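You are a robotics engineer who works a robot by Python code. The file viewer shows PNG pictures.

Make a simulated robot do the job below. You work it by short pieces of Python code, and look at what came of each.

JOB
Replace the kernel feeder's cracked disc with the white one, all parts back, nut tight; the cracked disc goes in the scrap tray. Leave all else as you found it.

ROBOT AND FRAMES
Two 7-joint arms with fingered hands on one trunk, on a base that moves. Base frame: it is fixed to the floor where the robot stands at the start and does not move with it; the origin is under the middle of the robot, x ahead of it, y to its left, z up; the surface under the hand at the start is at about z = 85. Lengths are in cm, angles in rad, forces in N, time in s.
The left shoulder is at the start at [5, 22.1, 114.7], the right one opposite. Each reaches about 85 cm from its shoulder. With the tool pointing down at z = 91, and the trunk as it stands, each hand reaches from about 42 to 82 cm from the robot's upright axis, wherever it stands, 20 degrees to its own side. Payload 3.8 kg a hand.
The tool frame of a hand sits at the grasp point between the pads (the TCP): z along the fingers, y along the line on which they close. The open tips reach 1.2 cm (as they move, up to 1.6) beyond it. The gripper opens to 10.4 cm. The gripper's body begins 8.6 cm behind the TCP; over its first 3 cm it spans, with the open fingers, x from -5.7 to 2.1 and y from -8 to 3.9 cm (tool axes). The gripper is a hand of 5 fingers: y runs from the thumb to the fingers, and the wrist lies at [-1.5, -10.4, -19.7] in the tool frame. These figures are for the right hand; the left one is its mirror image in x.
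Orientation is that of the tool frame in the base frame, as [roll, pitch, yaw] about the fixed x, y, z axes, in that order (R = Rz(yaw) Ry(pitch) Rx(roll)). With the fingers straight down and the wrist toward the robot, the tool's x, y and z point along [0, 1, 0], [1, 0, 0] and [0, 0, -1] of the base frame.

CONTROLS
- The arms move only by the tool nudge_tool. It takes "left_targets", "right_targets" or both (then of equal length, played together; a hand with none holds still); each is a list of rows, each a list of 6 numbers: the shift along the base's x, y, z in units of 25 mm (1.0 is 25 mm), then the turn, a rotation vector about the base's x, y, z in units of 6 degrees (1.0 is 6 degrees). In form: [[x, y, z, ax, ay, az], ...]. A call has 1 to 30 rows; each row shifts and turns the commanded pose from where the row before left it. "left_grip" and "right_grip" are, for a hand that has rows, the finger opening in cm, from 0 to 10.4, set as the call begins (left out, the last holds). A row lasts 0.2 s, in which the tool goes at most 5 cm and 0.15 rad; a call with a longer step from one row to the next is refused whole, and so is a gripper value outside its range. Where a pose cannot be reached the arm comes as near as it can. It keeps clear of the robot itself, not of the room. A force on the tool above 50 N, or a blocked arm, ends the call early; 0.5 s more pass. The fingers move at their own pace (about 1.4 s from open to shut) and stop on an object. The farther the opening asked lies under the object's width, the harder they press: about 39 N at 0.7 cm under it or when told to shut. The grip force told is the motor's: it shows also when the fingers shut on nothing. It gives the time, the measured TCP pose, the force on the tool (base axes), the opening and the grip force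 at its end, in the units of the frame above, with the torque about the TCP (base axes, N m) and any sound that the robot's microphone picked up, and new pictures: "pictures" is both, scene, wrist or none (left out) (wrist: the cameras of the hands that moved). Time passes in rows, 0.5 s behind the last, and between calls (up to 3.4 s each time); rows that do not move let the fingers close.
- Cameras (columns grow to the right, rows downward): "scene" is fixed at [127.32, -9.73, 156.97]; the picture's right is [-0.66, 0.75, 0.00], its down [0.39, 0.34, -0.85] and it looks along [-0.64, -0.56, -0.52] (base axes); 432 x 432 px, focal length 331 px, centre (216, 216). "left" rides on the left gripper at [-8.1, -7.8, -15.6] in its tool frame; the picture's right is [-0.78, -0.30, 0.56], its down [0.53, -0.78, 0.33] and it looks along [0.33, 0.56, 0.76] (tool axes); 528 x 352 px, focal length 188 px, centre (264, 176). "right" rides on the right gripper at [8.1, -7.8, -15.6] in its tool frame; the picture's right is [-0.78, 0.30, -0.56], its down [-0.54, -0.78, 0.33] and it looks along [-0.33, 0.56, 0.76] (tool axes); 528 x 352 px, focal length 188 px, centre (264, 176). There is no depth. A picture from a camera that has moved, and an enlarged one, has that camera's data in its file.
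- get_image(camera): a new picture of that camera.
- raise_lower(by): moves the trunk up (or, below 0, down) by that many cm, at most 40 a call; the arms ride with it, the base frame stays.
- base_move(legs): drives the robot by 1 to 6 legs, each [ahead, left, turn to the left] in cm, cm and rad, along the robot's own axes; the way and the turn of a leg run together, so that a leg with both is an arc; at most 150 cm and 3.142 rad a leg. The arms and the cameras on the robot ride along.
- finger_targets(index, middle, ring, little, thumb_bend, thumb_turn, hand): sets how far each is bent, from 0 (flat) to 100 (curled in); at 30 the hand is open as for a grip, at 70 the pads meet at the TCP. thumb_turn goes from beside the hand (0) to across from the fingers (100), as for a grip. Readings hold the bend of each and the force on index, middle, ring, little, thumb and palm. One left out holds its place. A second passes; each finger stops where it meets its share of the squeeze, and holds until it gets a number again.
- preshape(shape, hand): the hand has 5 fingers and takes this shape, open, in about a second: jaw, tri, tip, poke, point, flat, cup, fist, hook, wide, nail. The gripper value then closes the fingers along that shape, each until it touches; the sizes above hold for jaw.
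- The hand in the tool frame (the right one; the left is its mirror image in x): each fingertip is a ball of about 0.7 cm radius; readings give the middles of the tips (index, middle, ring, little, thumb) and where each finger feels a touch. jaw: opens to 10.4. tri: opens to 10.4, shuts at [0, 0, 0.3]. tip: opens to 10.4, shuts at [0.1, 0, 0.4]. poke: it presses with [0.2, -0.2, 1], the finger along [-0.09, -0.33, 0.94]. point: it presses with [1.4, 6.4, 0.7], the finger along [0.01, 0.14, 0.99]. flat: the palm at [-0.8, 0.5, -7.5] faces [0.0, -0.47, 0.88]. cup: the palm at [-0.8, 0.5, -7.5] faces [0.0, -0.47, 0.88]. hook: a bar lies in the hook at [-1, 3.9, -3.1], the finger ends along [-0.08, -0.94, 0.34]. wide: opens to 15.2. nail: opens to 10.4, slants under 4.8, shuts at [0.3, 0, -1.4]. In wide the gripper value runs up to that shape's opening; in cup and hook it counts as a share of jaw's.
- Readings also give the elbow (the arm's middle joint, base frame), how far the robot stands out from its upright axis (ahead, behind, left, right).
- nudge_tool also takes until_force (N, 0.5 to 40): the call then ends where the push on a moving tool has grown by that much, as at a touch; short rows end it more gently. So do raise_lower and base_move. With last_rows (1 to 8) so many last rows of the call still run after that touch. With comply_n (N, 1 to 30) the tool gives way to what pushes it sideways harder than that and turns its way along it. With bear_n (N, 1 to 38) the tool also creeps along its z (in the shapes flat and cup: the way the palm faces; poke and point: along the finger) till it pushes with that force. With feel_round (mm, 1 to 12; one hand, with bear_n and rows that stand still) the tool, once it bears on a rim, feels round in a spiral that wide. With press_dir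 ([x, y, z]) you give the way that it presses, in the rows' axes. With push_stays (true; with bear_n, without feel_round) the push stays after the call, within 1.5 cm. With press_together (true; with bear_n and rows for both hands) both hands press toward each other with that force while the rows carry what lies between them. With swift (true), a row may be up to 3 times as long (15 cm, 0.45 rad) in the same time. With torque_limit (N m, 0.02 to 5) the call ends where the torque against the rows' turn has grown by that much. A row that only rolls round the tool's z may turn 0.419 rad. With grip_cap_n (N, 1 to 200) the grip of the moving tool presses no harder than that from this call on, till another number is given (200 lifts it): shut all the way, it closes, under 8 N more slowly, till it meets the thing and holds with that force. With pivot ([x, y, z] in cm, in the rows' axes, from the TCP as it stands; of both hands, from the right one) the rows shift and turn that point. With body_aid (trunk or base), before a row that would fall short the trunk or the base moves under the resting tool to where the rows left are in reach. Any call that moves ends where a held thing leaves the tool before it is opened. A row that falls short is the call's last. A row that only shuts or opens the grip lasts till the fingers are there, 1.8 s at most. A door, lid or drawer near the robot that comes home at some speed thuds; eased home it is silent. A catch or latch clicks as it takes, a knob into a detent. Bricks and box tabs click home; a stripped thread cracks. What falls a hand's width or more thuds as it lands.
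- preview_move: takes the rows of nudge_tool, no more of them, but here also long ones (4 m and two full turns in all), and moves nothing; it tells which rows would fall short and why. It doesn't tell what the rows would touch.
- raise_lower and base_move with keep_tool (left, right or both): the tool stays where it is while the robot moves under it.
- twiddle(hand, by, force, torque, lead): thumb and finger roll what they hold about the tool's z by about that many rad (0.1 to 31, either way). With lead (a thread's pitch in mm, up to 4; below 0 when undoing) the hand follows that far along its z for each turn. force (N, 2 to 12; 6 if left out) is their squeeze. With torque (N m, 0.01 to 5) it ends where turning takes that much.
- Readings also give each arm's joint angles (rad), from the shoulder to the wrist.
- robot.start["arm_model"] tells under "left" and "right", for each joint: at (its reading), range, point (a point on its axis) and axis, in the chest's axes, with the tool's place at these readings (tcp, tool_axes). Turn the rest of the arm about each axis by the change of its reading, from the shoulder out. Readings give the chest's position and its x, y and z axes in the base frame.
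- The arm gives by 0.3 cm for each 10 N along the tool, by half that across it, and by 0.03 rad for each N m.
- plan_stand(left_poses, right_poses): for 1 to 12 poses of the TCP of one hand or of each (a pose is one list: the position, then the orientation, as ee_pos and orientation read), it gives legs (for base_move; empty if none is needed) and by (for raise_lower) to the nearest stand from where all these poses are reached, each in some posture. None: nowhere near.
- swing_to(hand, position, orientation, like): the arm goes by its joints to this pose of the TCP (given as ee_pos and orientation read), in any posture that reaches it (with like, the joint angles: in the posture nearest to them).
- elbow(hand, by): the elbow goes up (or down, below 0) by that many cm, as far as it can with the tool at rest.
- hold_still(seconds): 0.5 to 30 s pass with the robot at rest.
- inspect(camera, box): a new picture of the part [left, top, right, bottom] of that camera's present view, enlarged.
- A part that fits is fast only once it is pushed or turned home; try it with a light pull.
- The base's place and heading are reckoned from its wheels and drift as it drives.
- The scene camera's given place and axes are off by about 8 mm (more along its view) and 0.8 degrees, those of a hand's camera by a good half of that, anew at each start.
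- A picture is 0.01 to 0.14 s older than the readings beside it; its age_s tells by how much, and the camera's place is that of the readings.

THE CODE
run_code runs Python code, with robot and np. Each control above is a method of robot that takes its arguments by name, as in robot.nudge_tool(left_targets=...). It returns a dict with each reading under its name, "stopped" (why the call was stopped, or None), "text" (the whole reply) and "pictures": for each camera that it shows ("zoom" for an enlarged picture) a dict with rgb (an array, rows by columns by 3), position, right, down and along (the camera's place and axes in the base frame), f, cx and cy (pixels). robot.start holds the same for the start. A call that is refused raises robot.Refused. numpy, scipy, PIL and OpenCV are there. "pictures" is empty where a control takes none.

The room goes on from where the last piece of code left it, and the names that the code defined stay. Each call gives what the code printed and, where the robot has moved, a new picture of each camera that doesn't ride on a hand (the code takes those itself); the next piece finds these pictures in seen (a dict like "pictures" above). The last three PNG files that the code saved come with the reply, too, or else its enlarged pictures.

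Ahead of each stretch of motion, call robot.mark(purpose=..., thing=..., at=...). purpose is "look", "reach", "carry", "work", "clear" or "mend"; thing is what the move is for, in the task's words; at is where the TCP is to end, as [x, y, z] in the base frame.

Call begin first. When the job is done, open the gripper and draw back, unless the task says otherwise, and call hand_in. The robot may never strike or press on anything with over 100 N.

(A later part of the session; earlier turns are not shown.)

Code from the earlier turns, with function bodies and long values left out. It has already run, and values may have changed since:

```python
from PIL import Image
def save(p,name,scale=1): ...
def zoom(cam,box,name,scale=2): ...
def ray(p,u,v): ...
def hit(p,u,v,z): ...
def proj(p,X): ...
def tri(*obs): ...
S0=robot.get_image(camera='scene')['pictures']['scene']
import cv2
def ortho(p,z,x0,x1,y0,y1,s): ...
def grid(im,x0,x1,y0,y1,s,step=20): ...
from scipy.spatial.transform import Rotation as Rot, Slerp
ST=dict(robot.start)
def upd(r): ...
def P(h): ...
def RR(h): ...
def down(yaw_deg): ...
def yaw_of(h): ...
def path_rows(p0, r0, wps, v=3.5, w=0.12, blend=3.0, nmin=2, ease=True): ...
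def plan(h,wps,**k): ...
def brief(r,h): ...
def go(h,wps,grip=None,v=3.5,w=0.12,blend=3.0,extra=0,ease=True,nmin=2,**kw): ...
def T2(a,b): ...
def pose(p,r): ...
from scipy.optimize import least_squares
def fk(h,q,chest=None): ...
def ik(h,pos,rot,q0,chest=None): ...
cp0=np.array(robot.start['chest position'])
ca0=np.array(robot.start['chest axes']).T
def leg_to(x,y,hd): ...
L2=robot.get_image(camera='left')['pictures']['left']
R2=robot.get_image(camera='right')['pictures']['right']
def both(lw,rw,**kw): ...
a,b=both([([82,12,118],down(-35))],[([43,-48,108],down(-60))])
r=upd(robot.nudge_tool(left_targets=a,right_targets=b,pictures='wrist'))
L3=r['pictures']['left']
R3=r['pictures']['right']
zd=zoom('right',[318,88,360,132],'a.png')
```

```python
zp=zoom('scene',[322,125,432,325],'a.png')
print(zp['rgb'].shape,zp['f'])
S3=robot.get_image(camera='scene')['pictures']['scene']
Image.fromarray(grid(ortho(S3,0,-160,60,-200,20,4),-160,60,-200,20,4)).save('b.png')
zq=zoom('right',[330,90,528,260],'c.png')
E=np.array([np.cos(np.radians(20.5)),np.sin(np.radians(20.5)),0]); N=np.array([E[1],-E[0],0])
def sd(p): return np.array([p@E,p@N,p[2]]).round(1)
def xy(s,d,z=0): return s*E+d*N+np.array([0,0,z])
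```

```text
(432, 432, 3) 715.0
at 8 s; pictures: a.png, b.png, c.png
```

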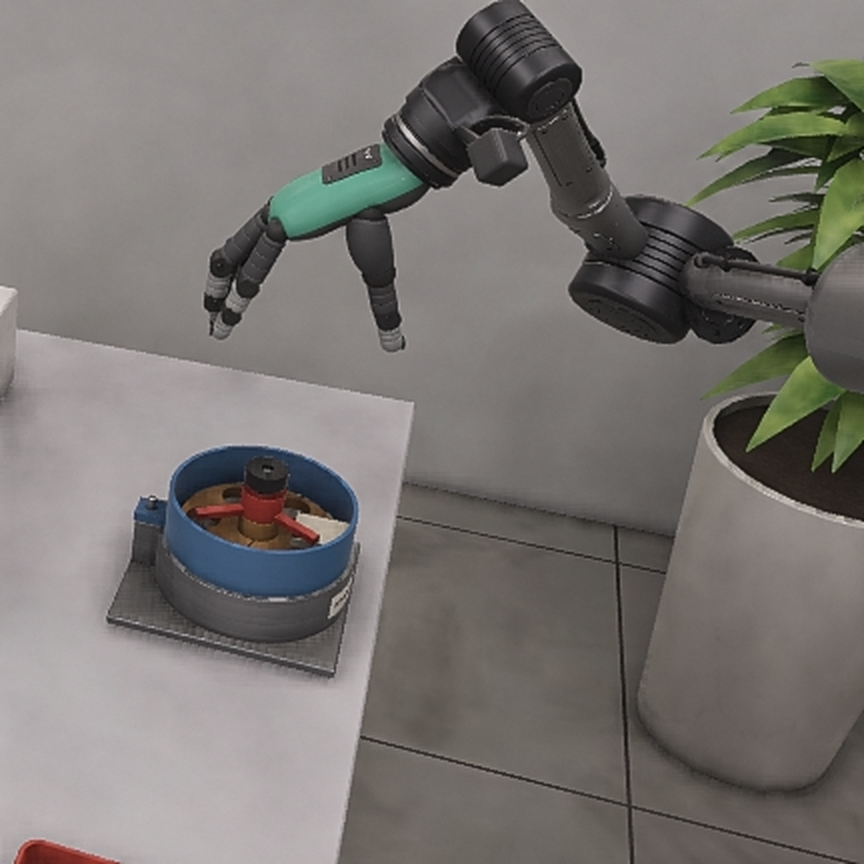

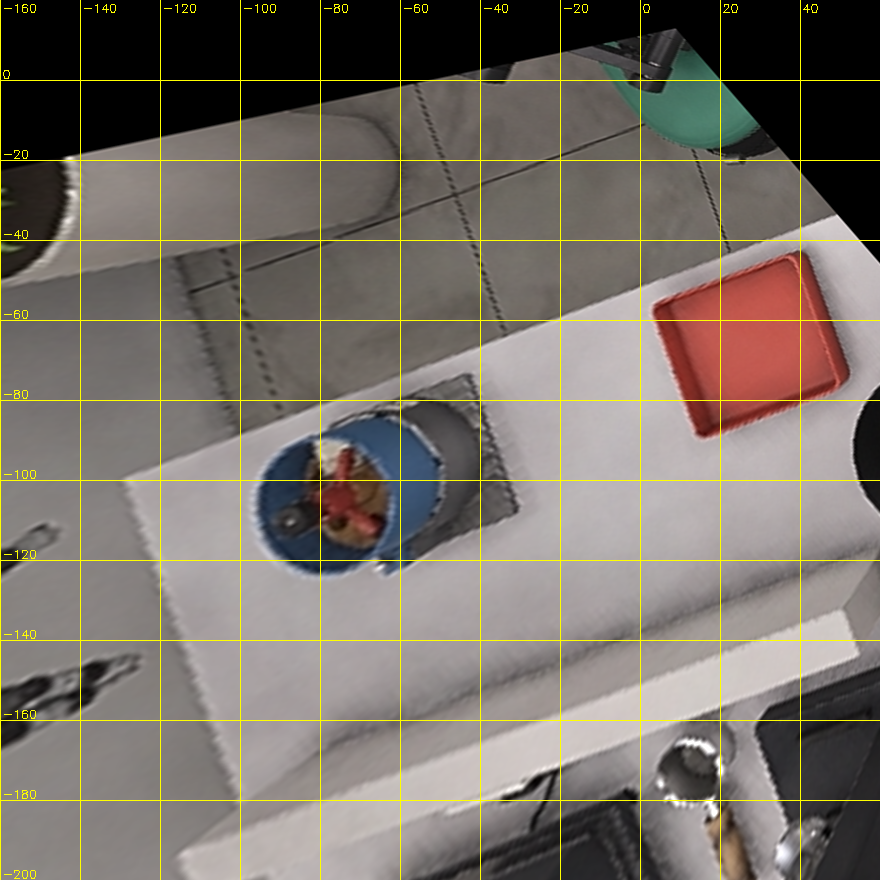

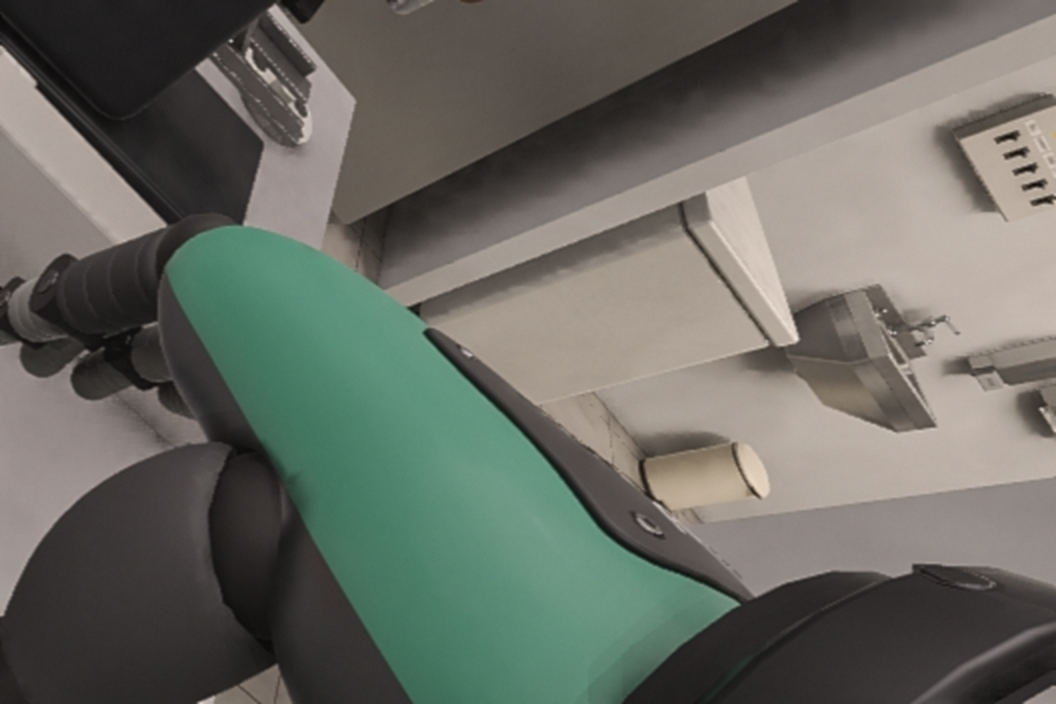

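```python
for n,(u,v,z) in dict(fridge=(345,224,10),fridge0=(345,224,0),wall=(378,285,0),wall2=(388,208,0),frame=(415,308,0),corner=(356,101,85)).items():
    X=hit(zq,u/2,v/2,z); print(n,X.round(1),sd(X))
for n,(u,v,z) in dict(w1=(405,483,0),w2=(675,537,0),cor=(414,403,85)).items():
    X=hit(zp,u/2,v/2,z); print(n,X.round(1),sd(X))
print('disc',sd(np.array([51.5,-126,86])))
# door edge as seen by scene and right camera
o,d=ray(S3,180,150); o2,d2=ray(zq,900/2,494/2)
t=np.linalg.solve(np.c_[d[:2],-d2[:2]],(o2-o)[:2]); X=o+d*t[0]; print('door edge',X.round(1),sd(X))
D=np.array([51.5,-126,88.])
for h in ['left','right']:
  for y in [20,-10,-40]:
    r=robot.plan_stand(**{h+'_poses':[pose(D,down(y)),pose(D+[0,0,8],down(y))]}); print(h,y,r['text'].replace('\n',' '))
```

```text
fridge [  14.3 -304.    10. ] [-93.  289.7  10. ]
fridge0 [  11.5 -327.4    0. ] [-103.9  310.7    0. ]
wall [ -13.3 -324.7    0. ] [-126.1  299.5    0. ]
wall2 [   4.7 -368.     0. ] [-124.4  346.3    0. ]
frame [ -30.2 -341.5    0. ] [-147.8  309.3    0. ]
corner [  46.8 -149.5   85. ] [ -8.5 156.5  85. ]
w1 [-100.7  -88.2    0. ] [-125.2   47.4    0. ]
w2 [-116.7  -43.9    0. ] [-124.7    0.3    0. ]
cor [  9.8 -50.9  85. ] [-8.7 51.1 85. ]
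disc [  4.1 136.1  86. ]
door edge [ -51.9 -205.3   59.9] [-120.5  174.1   59.9]
left 20 legs: [[7.5, -120.0, 0.0], [0.0, 0.0, -0.524]] by: -10.0
left -10 legs: [[7.5, -112.5, 0.0], [0.0, 0.0, -0.524]] by: 0.0
left -40 legs: [[7.5, -112.5, 0.0], [0.0, 0.0, -0.524]] by: 0.0
right 20 legs: [[7.5, -112.5, 0.0], [0.0, 0.0, 0.524]] by: 0.0
right -10 legs: [[7.5, -112.5, 0.0], [0.0, 0.0, 0.262]] by: -10.0
right -40 legs: [[7.5, -112.5, 0.0], [0.0, 0.0, 0.262]] by: -10.0
at 8 s; pictures: scene
```

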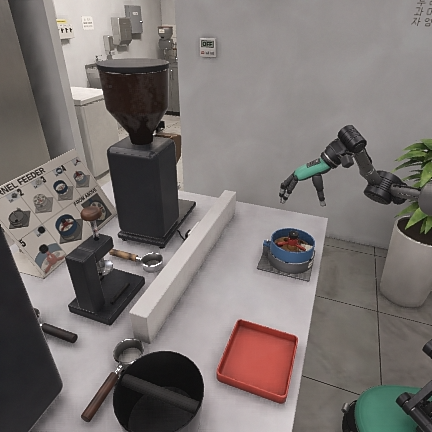

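```python
Image.fromarray(grid(ortho(S0,22,-70,40,-60,30,8),-70,40,-60,30,8,10)).save('a.png')
Image.fromarray(grid(ortho(L3,22,-10,80,-30,60,9),-10,80,-30,60,9,10)).save('b.png')
Image.fromarray(np.asarray(S0['rgb'])[130:432,300:432]).resize((132*4,302*4),Image.LANCZOS).save('c.png')
```

```text
at 8 s; pictures: a.png, b.png, c.png
```

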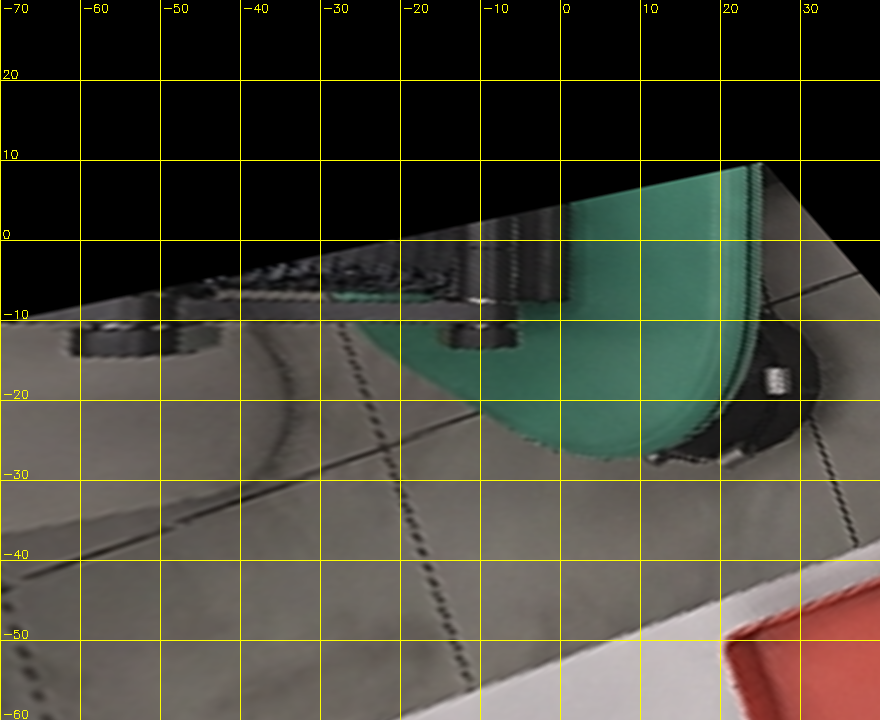

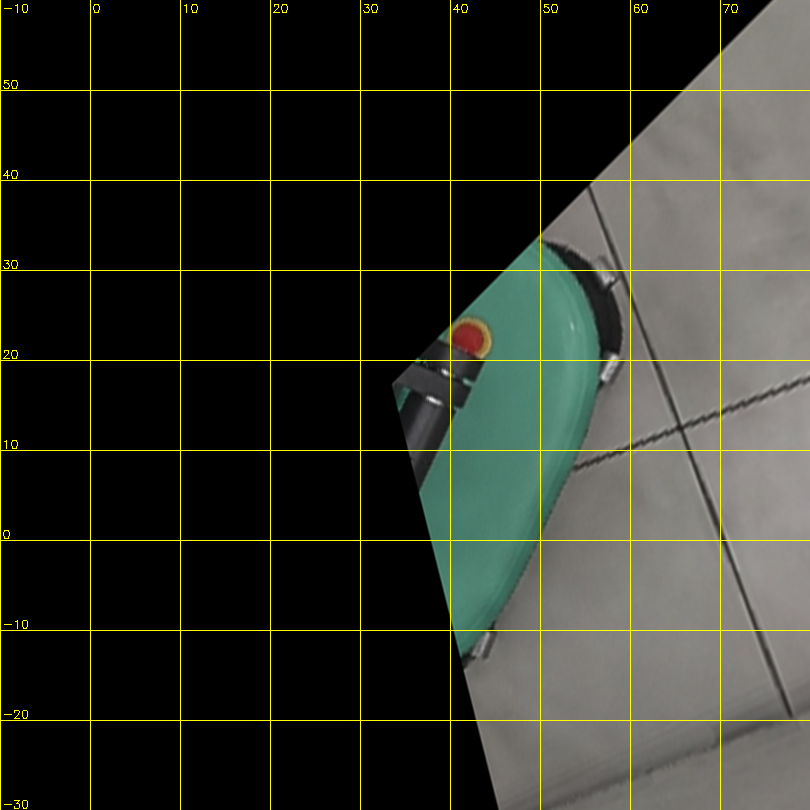

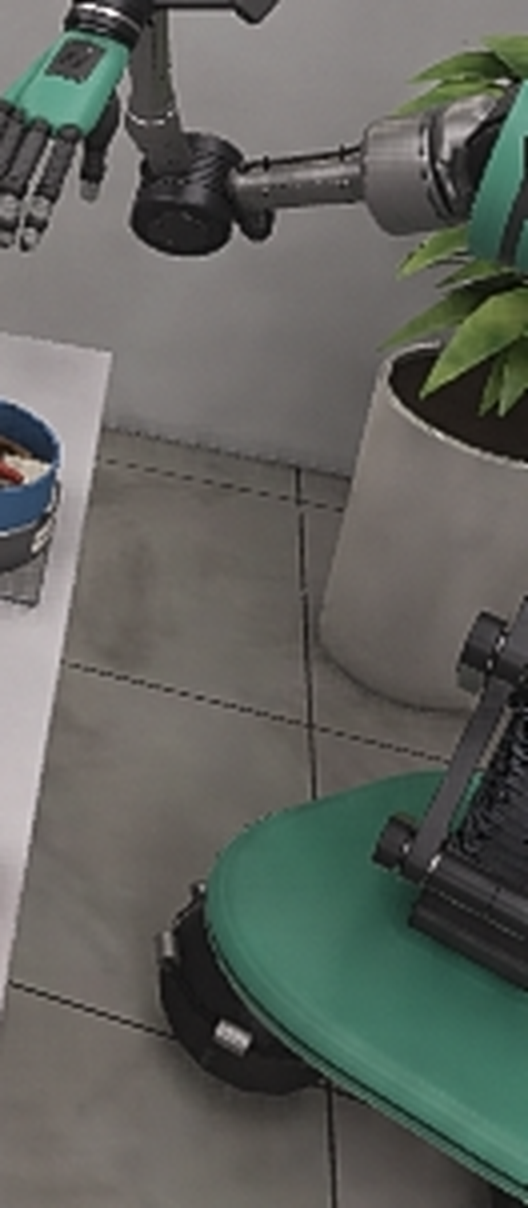

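```python
def tt(n,*o):
    X,e=tri(*o); print(n,X.round(1),sd(X),np.round(e,2))
tt('fork tip',(zd,628/2,592/2),(S3,80+722/864*120,140+333/864*120))
tt('doser top',(R3,848/2,140/2),(S3,40+762/864*160,728/864*160))
tt('doser bot',(R3,775/2,180/2),(S3,80+728/864*120,140+112/864*120))
tt('doser top',(R3,848/2,140/2),(R2,948/2,365/2))
tt('lever',(R3,888/2,58/2),(R2,1002/2,308/2),(S3,40+660/864*160,660/864*160))
tt('body top',(R3,822/2,50/2),(R2,928/2,275/2),(S3,80+680/864*120,140+15/864*120))
for n,(u,v) in dict(top=(830,62),leaf=(690,205),leaf2=(703,398),leaf3=(700,155),rim=(703,420)).items():
    o,d=ray(zp,u/2,v/2); t=((np.array([-75,-22.3])-o[:2])@d[:2])/(d[:2]@d[:2]); X=o+d*t; print(n,X.round(1),np.linalg.norm(X[:2]-[-75,-22.3]).round(1))
for n,(u,v,z) in dict(b1=(110,695,85),b2=(290,540,85)).items(): print(n,sd(hit(S3,u/2.5,v/2.5,z)))
tt('board top right',(S3,74.5,148.5),(L2,608/2,45/2))
```

```text
fork tip [ 46.1 -99.5  97.3] [  8.3 109.3  97.3] [0.1 0.1]
doser top [ 47.4 -96.  119.3] [ 10.8 106.5 119.3] [0.34 0.34]
doser bot [ 48.1 -95.8 111.9] [ 11.5 106.5 111.9] [0.12 0.12]
doser top [ 47.6 -98.7 118.9] [ 10.  109.1 118.9] [0.16 0.16]
lever [ 52.6 -99.6 124.6] [ 14.3 111.7 124.6] [0.27 0.23 0.04]
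body top [ 55.9 -90.1 121.1] [ 20.8 104.  121.1] [0.1  0.64 0.57]
top [-72.7 -38.4 100.4] 16.3
leaf [-69.9 -48.3  79.5] 26.5
leaf2 [-72.3 -40.   51.8] 17.9
leaf3 [-69.7 -48.8  86.4] 27.1
rim [-72.5 -39.1  48.4] 17.0
b1 [ 60.4 133.   85. ]
b2 [ 20.4 133.9  85. ]
board top right [  75.5 -121.1  115.8] [ 28.3 139.9 115.8] [0.38 0.38]
at 8 s; pictures: none, as the robot has not moved
```

```python
th_=np.linspace(0,2*np.pi,36,endpoint=False)
from scipy.spatial import ConvexHull
fp=np.vstack([np.array(c)+r_*np.c_[np.cos(th_),np.sin(th_)] for c,r_ in [((11,19),13.5),((11,-19),13.5),((-24,0),13.5)]])
fp=fp[ConvexHull(fp).vertices]; fp=np.vstack([np.linspace(fp[i],fp[(i+1)%len(fp)],12) for i in range(len(fp))])
POT=np.array([-75,-22.3])
def legs_through(wps,start=None):
    cur=list(start if start is not None else ST['robot x, y, heading']); legs=[]
    for x,y,hd in wps:
        th=np.radians(hd)-cur[2]; d=Rot.from_euler('z',-cur[2]).apply([x-cur[0],y-cur[1],0])[:2]
        V=np.eye(2) if abs(th)<1e-4 else np.array([[np.sin(th),-(1-np.cos(th))],[1-np.cos(th),np.sin(th)]])/th
        a=np.linalg.solve(V,d); legs.append([float(a[0]),float(a[1]),float(th)]); cur=[x,y,np.radians(hd)]
    return legs
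def simulate(legs,start=None):
    c=np.array(start if start is not None else ST['robot x, y, heading'],float)
    for lg in legs:
        m=[1e9,1e9,-1e9]
        for i in range(100):
            Rz=Rot.from_euler('z',c[2]+lg[2]/200).as_matrix()[:2,:2]; c[:2]+=Rz@np.array(lg[:2])/100; c[2]+=lg[2]/100
            Rz=Rot.from_euler('z',c[2]).as_matrix()[:2,:2]; W=fp@Rz.T+c[:2]
            s_=W@E[:2]; d_=W@N[:2]
            m[0]=min(m[0],np.hypot(np.maximum(-8.6-s_,0),np.maximum(51-d_,0)).min()); m[1]=min(m[1],np.linalg.norm(W-POT,axis=1).min()-17)
            m[2]=max(m[2],(Rz@np.array([55,21])+c[:2])@E[:2])
        print('end',c.round(2),'counter %.1f pot %.1f left-finger s %.1f'%tuple(m))
P3=xy(-57,124)
W1=[(-6.5,-7,-19)]; W2=[(-29.5,-74,-19),(P3[0],P3[1],15)]
simulate(legs_through(W1+W2))
robot.mark(purpose='reach',thing='white disc',at=[51.5,-126,88])
r=upd(robot.base_move(legs=legs_through(W1))); print(r['stopped'],r['robot x, y, heading'],r['stands out'],r['right_ee_pos'])
z=zoom('scene',[232,100,432,400],'a.png')
R4=robot.get_image(camera='right')['pictures']['right']; save(R4,'b.png',2)
```

```text
end [-6.5  -7.   -0.33] counter 11.8 pot 20.9 left-finger s 86.0
end [-29.5  -74.    -0.33] counter 5.1 pot 5.3 left-finger s 46.8
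end [  -9.96 -136.11    0.26] counter 11.1 pot 19.7 left-finger s 2.1
None [-6.35, -6.5, -0.338] [55.8, 36.5, 52.4, 57.8] [12.34, -66.23, 107.86]
at 12 s; pictures: scene, a.png, b.png
```

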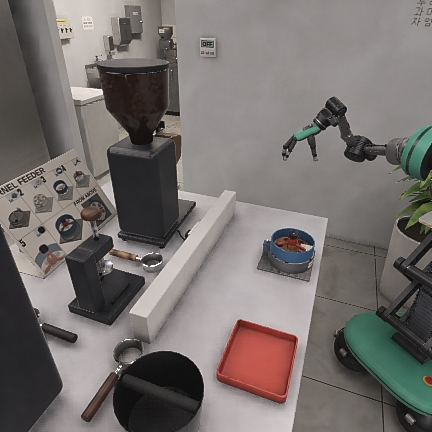

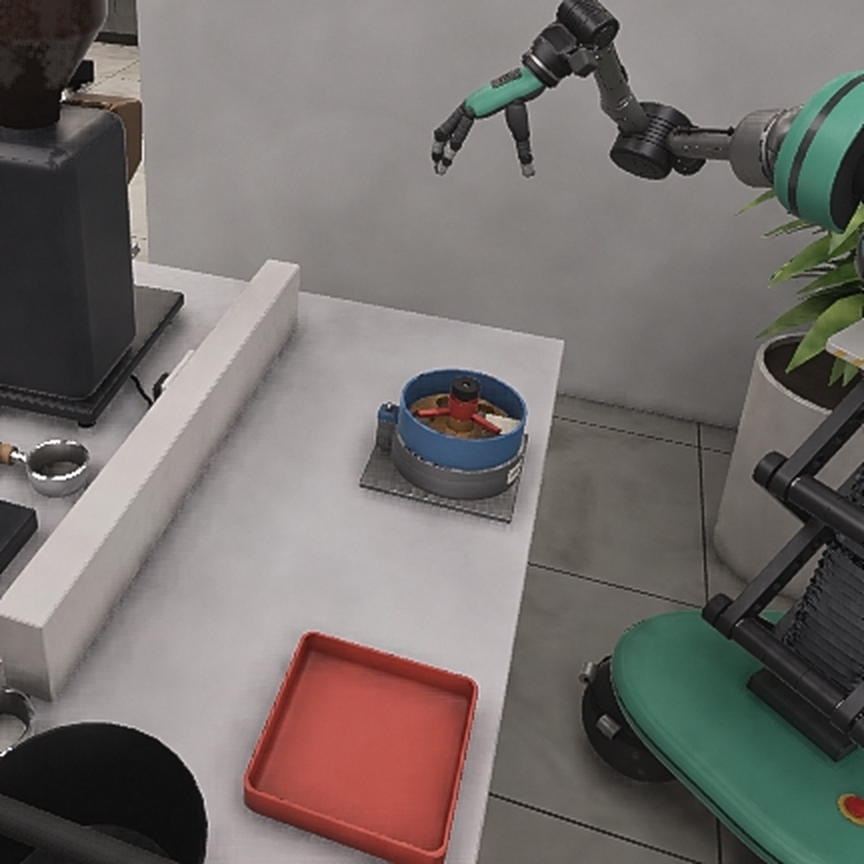

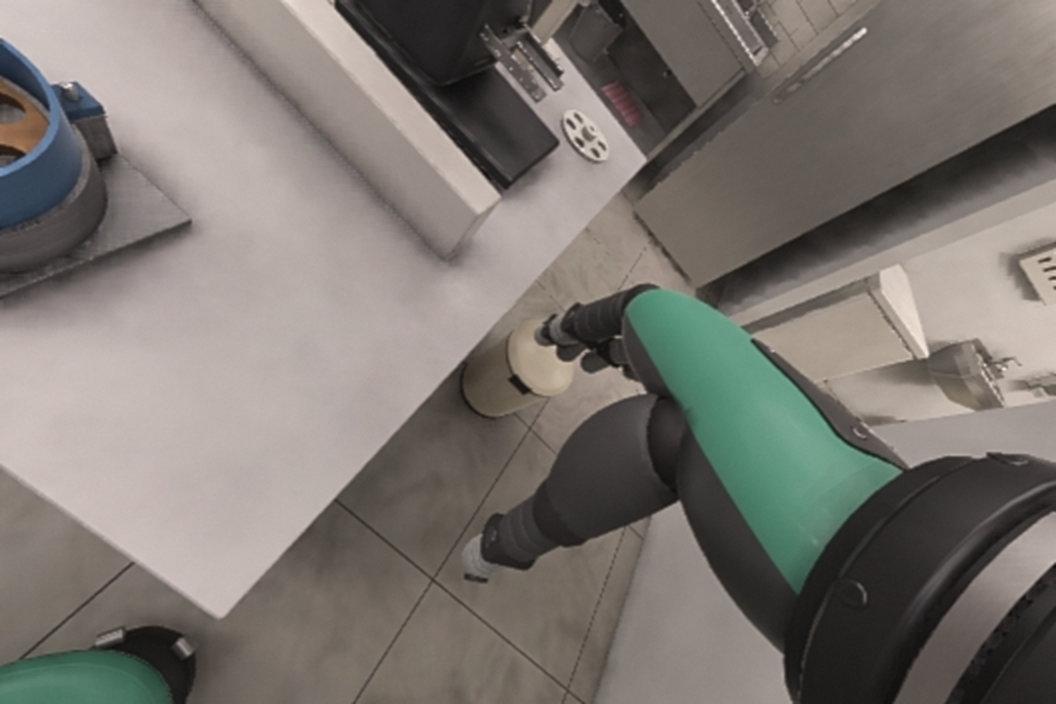

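```python
zb=zoom('right',[215,140,305,220],'a.png')
Image.fromarray(grid(ortho(R4,0,-100,80,-260,-30,4),-100,80,-260,-30,4)).save('b.png')
zd4=zoom('right',[270,45,315,90],'c.png')
for n,(u,v,z) in dict(c=(222,617,85),c2=(646,160,85),disc=(586,136,86)).items(): X=hit(R4,u/2,v/2,z); print(n,X.round(1),sd(X))
```

```text
c [  9.2 -51.5  85. ] [-9.4 51.4 85. ]
c2 [  46.8 -148.8   85. ] [ -8.3 155.7  85. ]
disc [  51.6 -127.    86. ] [  3.8 137.   86. ]
at 12 s; pictures: a.png, b.png, c.png
```

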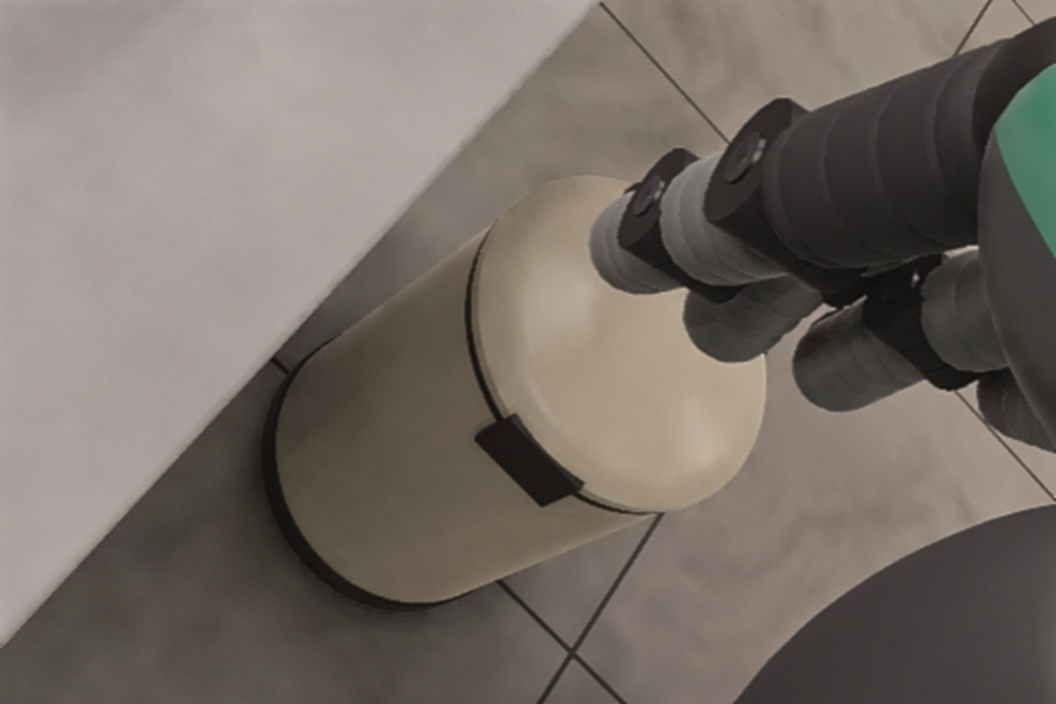

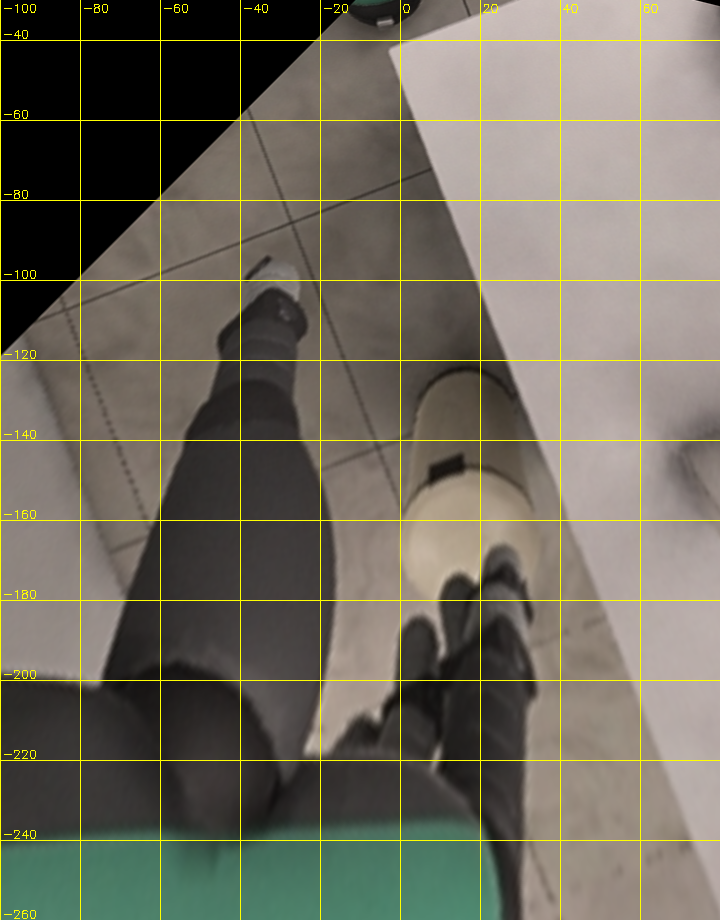

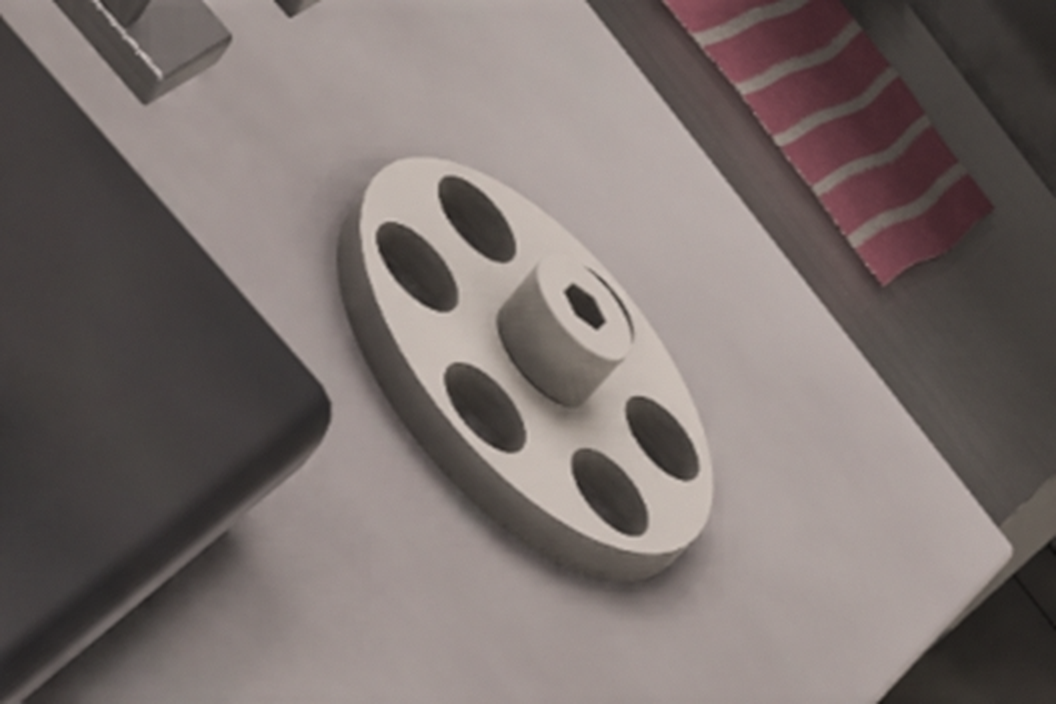

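```python
BIN=np.array([16,-135.])
def simulate(legs,start=None):
    c=np.array(start if start is not None else ST['robot x, y, heading'],float)
    for lg in legs:
        m=[1e9,1e9,1e9,1e9]
        for i in range(100):
            Rz=Rot.from_euler('z',c[2]+lg[2]/200).as_matrix()[:2,:2]; c[:2]+=Rz@np.array(lg[:2])/100; c[2]+=lg[2]/100
            Rz=Rot.from_euler('z',c[2]).as_matrix()[:2,:2]; W=fp@Rz.T+c[:2]
            s_=W@E[:2]; d_=W@N[:2]
            m[0]=min(m[0],np.hypot(np.maximum(-9-s_,0),np.maximum(51-d_,0)).min()); m[1]=min(m[1],np.linalg.norm(W-POT,axis=1).min()-17)
            m[2]=min(m[2],np.linalg.norm(W-BIN,axis=1).min()-14); m[3]=min(m[3],s_.min()+125)
        print('end',c.round(2),'counter %.1f pot %.1f bin %.1f wall %.1f'%tuple(m))
P3=xy(-45,76)
W2=[(-28,-69,-19),(P3[0],P3[1],15)]
simulate(legs_through(W2))
Rz=Rot.from_euler('z',15,degrees=True).as_matrix(); ch=(Rz@cp0+[P3[0],P3[1],0],Rz@ca0)
for y in [-20,-10,0,10,20]:
  for zz in [88,98]:
    q,e,mg=ik('right',np.array([51.5,-126.5,zz]),down(y),np.array(ST['right_joint angles']),ch)
    print(y,zz,'e%.1f m%.2f(j%d)'%(e,mg.min(),mg.argmin()+1),'elbow',sd(fk('right',q,ch)[2][3]),'cam',sd(np.array([51.5,-126.5,zz])+down(y).apply([8.1,-7.8,-15.6])))
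```

```text
end [-28.   -69.    -0.33] counter 5.0 pot 5.1 bin 32.2 wall 42.6
end [-15.53 -86.95   0.26] counter 7.7 pot 15.7 bin 8.8 wall 40.1
-20 88 e0.0 m0.54(j2) elbow [-33.8 125.5 122.8] cam [  3.3 125.3 103.6]
-20 98 e0.0 m0.64(j2) elbow [-37.1 126.2 123.2] cam [  3.3 125.3 113.6]
-10 88 e0.0 m1.00(j6) elbow [-38.3 126.8 108. ] cam [  1.3 125.6 103.6]
-10 98 e0.0 m0.67(j2) elbow [-37.9 126.5 122.4] cam [  1.3 125.6 113.6]
0 88 e0.0 m1.08(j6) elbow [-38.5 127.  108.7] cam [ -0.5 126.2 103.6]
0 98 e0.0 m0.71(j2) elbow [-38.2 126.8 121.6] cam [ -0.5 126.2 113.6]
10 88 e0.0 m1.08(j6) elbow [-38.2 126.9 108.3] cam [ -2.3 127.1 103.6]
10 98 e0.0 m0.73(j2) elbow [-38.1 126.9 120.9] cam [ -2.3 127.1 113.6]
20 88 e0.0 m0.98(j6) elbow [-37.3 126.2 106.4] cam [ -3.8 128.4 103.6]
20 98 e0.0 m0.82(j6) elbow [-36.8 127.1 110.6] cam [ -3.8 128.4 113.6]
at 12 s; pictures: none, as the robot has not moved
```

```python
robot.mark(purpose='reach',thing='white disc',at=[51.5,-126.5,88])
r=upd(robot.base_move(legs=legs_through(W2))); print(r['stopped'],r['robot x, y, heading'],r['stands out'],r['right_ee_pos'],r['right_orientation']); print([l for l in r['text'].split('\n') if 'sound' in l.lower()])
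R5=robot.get_image(camera='right')['pictures']['right']; save(R5,'a.png',2)
L5=robot.get_image(camera='left')['pictures']['left']; save(L5,'b.png',2)
```

```text
None [-15.39, -86.39, 0.247] [55.9, 35.2, 52.4, 57.8] [33.06, -125.61, 107.92] [-3.136, 0.0, 1.201]
[]
at 18 s; pictures: scene, a.png, b.png
```

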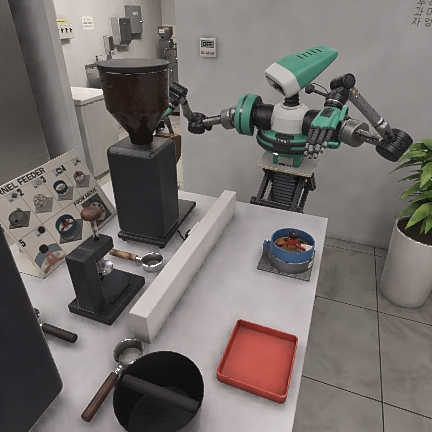

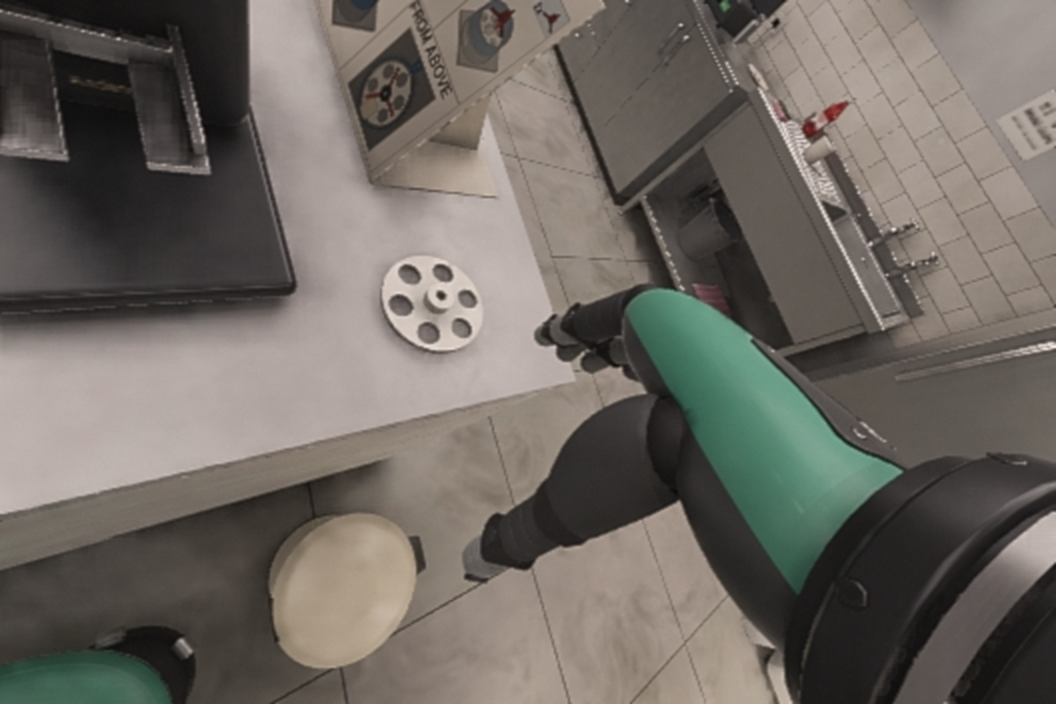

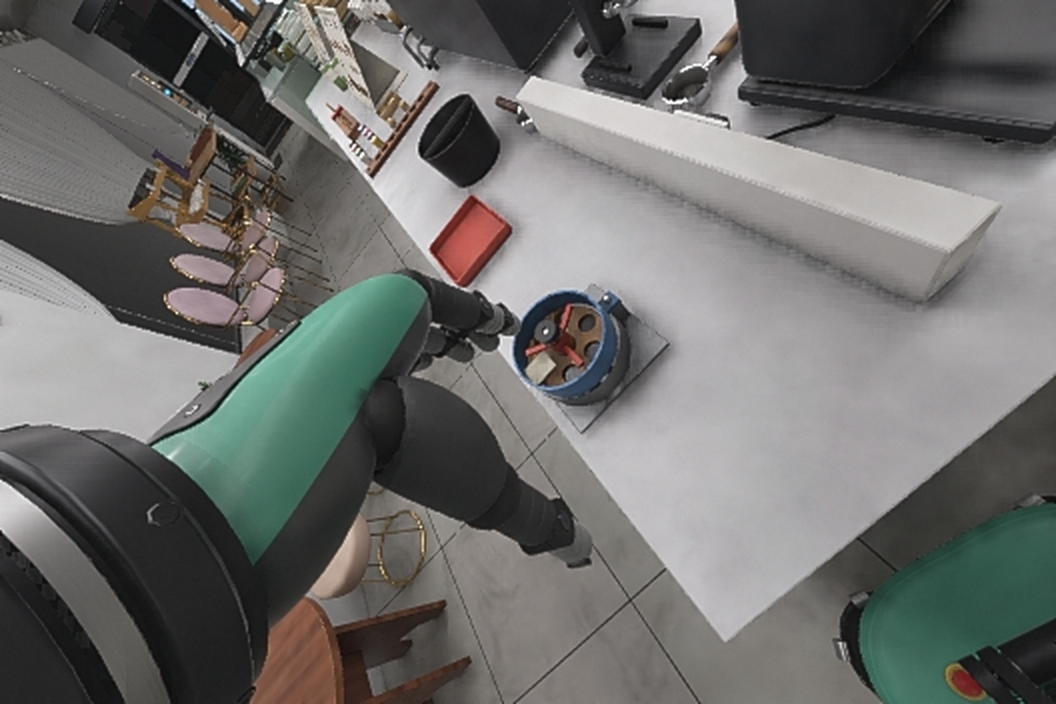

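```python
zd5=zoom('right',[180,122,252,182],'a.png')
z=zoom('right',[165,10,235,75],'b.png')
c=hit(R5,432/2,302/2,86); print(c, hit(R5,441/2,295/2,88))
Image.fromarray(grid(ortho(zd5,86,c[0]-8,c[0]+8,c[1]-8,c[1]+8,50),c[0]-8,c[0]+8,c[1]-8,c[1]+8,50,2)).save('c.png')
```

```text
[  51.35365779 -127.11803991   86.        ] [  51.36481704 -127.41762105   88.        ]
at 18 s; pictures: a.png, b.png, c.png
```

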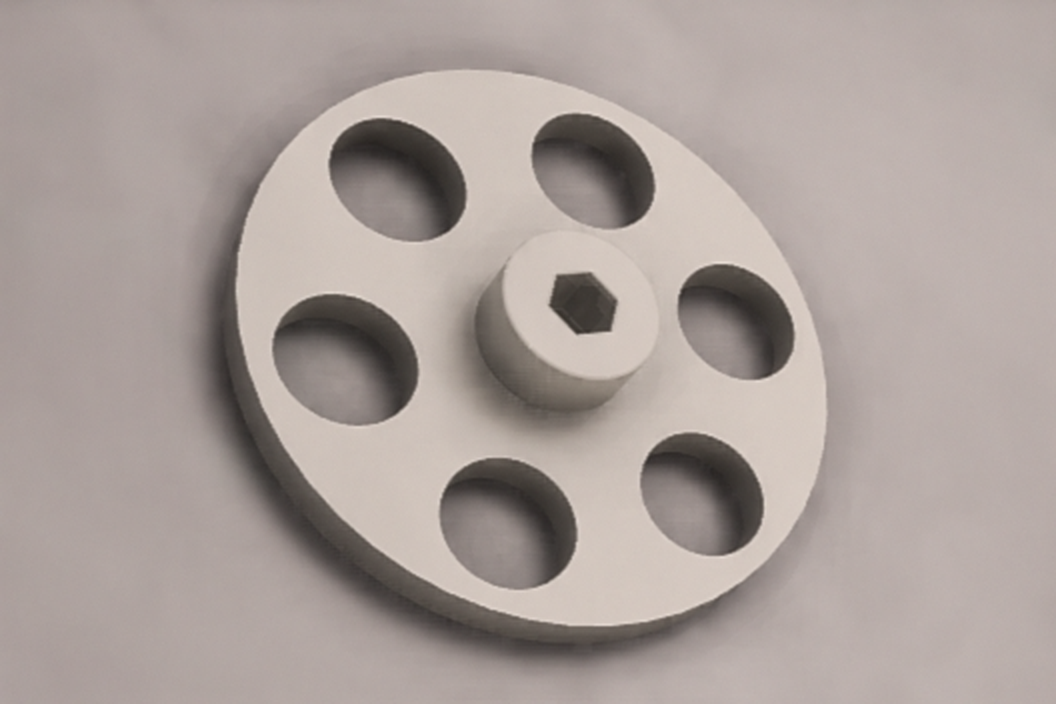

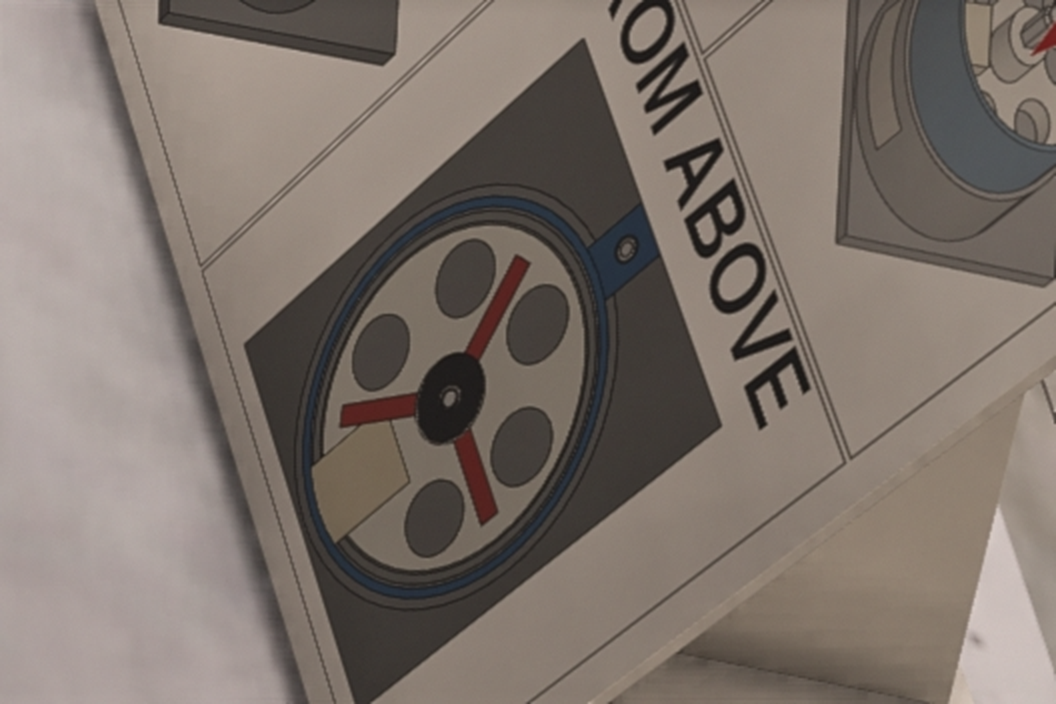

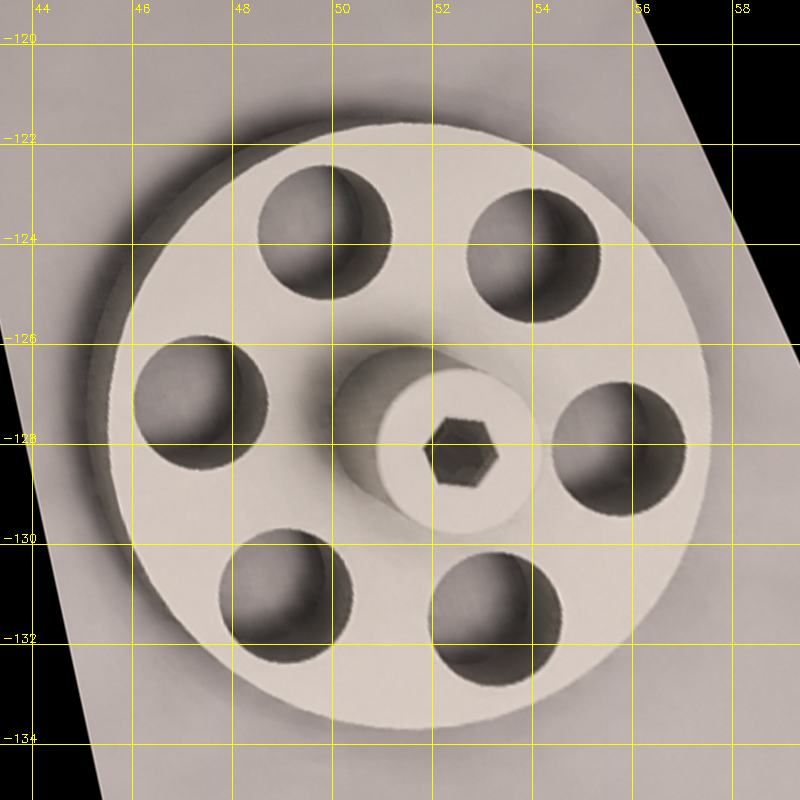

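```python
from scipy.ndimage import map_coordinates, gaussian_filter
def edges(p,X,Xo,wid=6,chan=None,minc=6,sig=0.8):
    # X: 3D points on the edge, Xo: 3D points slightly along the edge; returns found px, normal, ok
    im=np.asarray(p['rgb']).astype(float); uv=proj(p,X); t=proj(p,Xo)-uv; t/=np.linalg.norm(t,axis=1,keepdims=True); n=np.c_[t[:,1],-t[:,0]]
    ss=np.arange(-wid,wid+.01,0.25); Q=uv[:,None]+ss[None,:,None]*n[:,None]
    g=np.stack([map_coordinates(gaussian_filter(im[...,k],sig),[Q[...,1]-.5,Q[...,0]-.5],order=1,mode='nearest') for k in range(3)],-1)
    dg=np.gradient(g,axis=1)*4
    m=np.linalg.norm(dg,axis=2) if chan is None else dg@np.array(chan,float)
    k=m.argmax(1); ok=(k>1)&(k<len(ss)-2)&(m.max(1)>minc)
    k=np.clip(k,1,len(ss)-2); i=np.arange(len(k)); a,b,c=m[i,k-1],m[i,k],m[i,k+1]
    off=ss[k]+0.25*0.5*(a-c)/np.minimum(a-2*b+c,-1e-9)
    H,W=im.shape[:2]; ok&=(uv[:,0]>3)&(uv[:,0]<W-3)&(uv[:,1]>3)&(uv[:,1]<H-3)
    return uv+off[:,None]*n,n,ok
def circ(c,r,a): return np.c_[c[0]+r*np.cos(a),c[1]+r*np.sin(a),np.full(len(a),c[2])]
def fit(views,model,x0,iters=(10,6,3),show=None,prior=None,**ek):
    # model(x,eps)-> 3D points
    x=np.array(x0,float)
    for w in iters:
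        obs=[edges(p,model(x,0),model(x,0.01),wid=w,**ek) for p in views]
        def f(x):
            r=np.concatenate([(((proj(p,model(x,0))-o[0])*o[1]).sum(1))[o[2]] for p,o in zip(views,obs)])
            return r if prior is None else np.r_[r,prior(x)]
        s=least_squares(f,x,loss='cauchy',f_scale=0.7); x=s.x
    print('fit',x.round(3),'n',len(s.fun),'med',np.median(np.abs(s.fun)).round(2))
    if show: draw(views[0],model(x,0),show)
    return x
def draw(p,X,name,col=(0,255,0),sc=2):
    im=cv2.resize(np.asarray(p['rgb']).astype(np.uint8),None,fx=sc,fy=sc,interpolation=cv2.INTER_CUBIC)
    for u,v in proj(p,X)*sc: cv2.circle(im,(int(u),int(v)),1,col,-1)
    Image.fromarray(im).save(name)
A36=np.linspace(0,2*np.pi,36,endpoint=False); A90=np.linspace(0,2*np.pi,90,endpoint=False)
def disc_model(x,e):
    cx,cy,ang,R,rh,rp,hz,hr=x
    pts=[circ([cx,cy,86.2],R,A90+e)]+[circ([cx+rp*np.cos(ang+k*np.pi/3),cy+rp*np.sin(ang+k*np.pi/3),86.2],rh,A36+e) for k in range(6)]+[circ([cx,cy,86.2+hz],hr,A36+e)]
    return np.vstack(pts)
x=fit([zd5],disc_model,[51.45,-127.55,np.radians(-6),6,1.33,4.2,1.8,1.55],iters=(6,4,2),show='a.png',minc=3)
print(np.degrees(x[2]))
```

```text
fit [ 5.14180e+01 -1.27559e+02 -1.08000e-01  6.01500e+00  1.33200e+00
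  4.19000e+00  1.54400e+00  1.56200e+00] n 342 med 0.21
-6.2159104291025855
at 18 s; pictures: a.png
```

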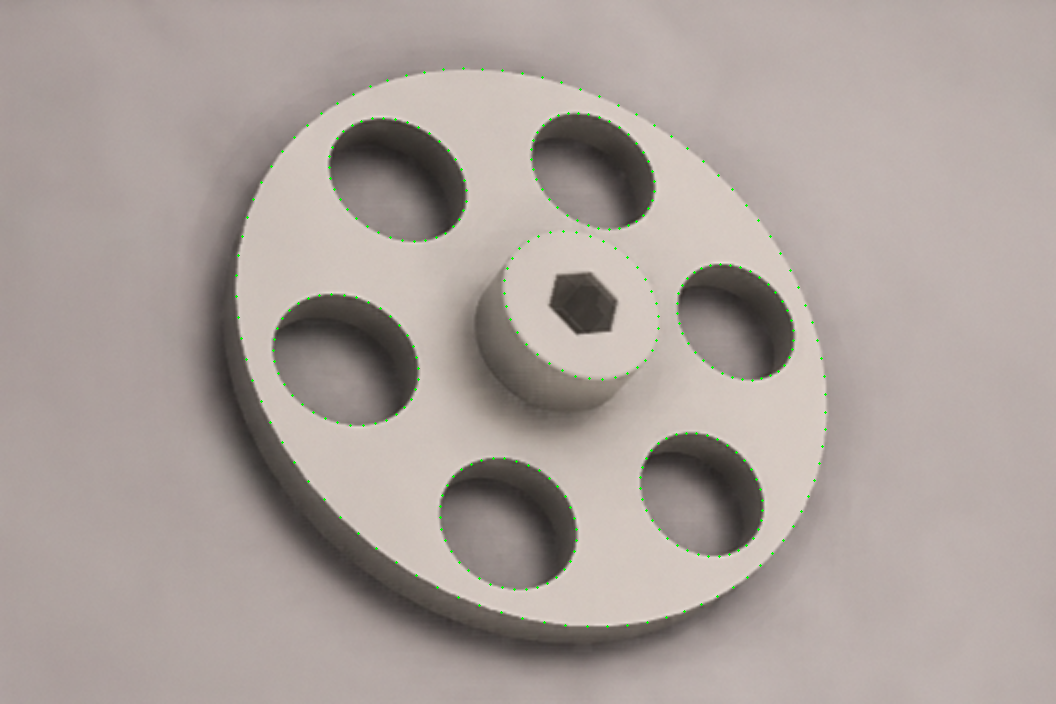

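```python
zf5=zoom('left',[245,135,340,222],'c.png')
POSE5=(P('right'),RR('right'))
robot.mark(purpose='reach',thing='white disc',at=[51.4,-127.6,87.8])
r=upd(robot.preshape(shape='tri',hand='right')); print(r['right_fingertips'],r['right_bend'],r['right_grip_width'])
wp=[([44,-128,101],down(-5)),([51.4,-127.6,93],down(5))]
print(robot.preview_move(right_targets=plan('right',wp))['text'])
r=go('right',wp,grip=5.2,pictures='wrist'); print(r['right_fingertips'],r['right_bend'])
R6=r['pictures']['right']; save(R6,'a.png',2)
```

```text
[[0.88, 5.83, 0.3], [-0.86, 5.9, 0.38], [-2.54, -0.72, -5.32], [-3.72, -0.88, -5.47], [0.0, -5.94, 0.16]] [31.0, 30.0, 93.0, 92.0, 30.0, 97.0] 10.21
every row is in reach
right fingertips at the last pose, as now bent (base frame): [[57.2, -126.4, 92.8], [57.5, -128.2, 92.7], [51.1, -130.4, 98.4], [51.0, -131.5, 98.6], [45.6, -128.3, 92.9]]
t 21.6 stopped None | pos [51.58, -127.75, 93.02] yaw 4.8 z-axis [-0.002  0.001 -1.   ] F [0.1, 0.2, -0.6] T [0.0, 0.0, 0.0] w 5.07 gf 0.1 ff [0.1, 0.0, 0.0, 0.1, 0.1, 0.0]
[[0.9, 3.34, 0.45], [-0.93, 3.28, 0.36], [-2.57, -0.75, -5.55], [-3.58, -0.92, -6.16], [0.01, -3.43, 0.33]] [50.0, 50.0, 95.0, 96.0, 52.0, 100.0]
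at 22 s; pictures: scene, c.png, a.png
```

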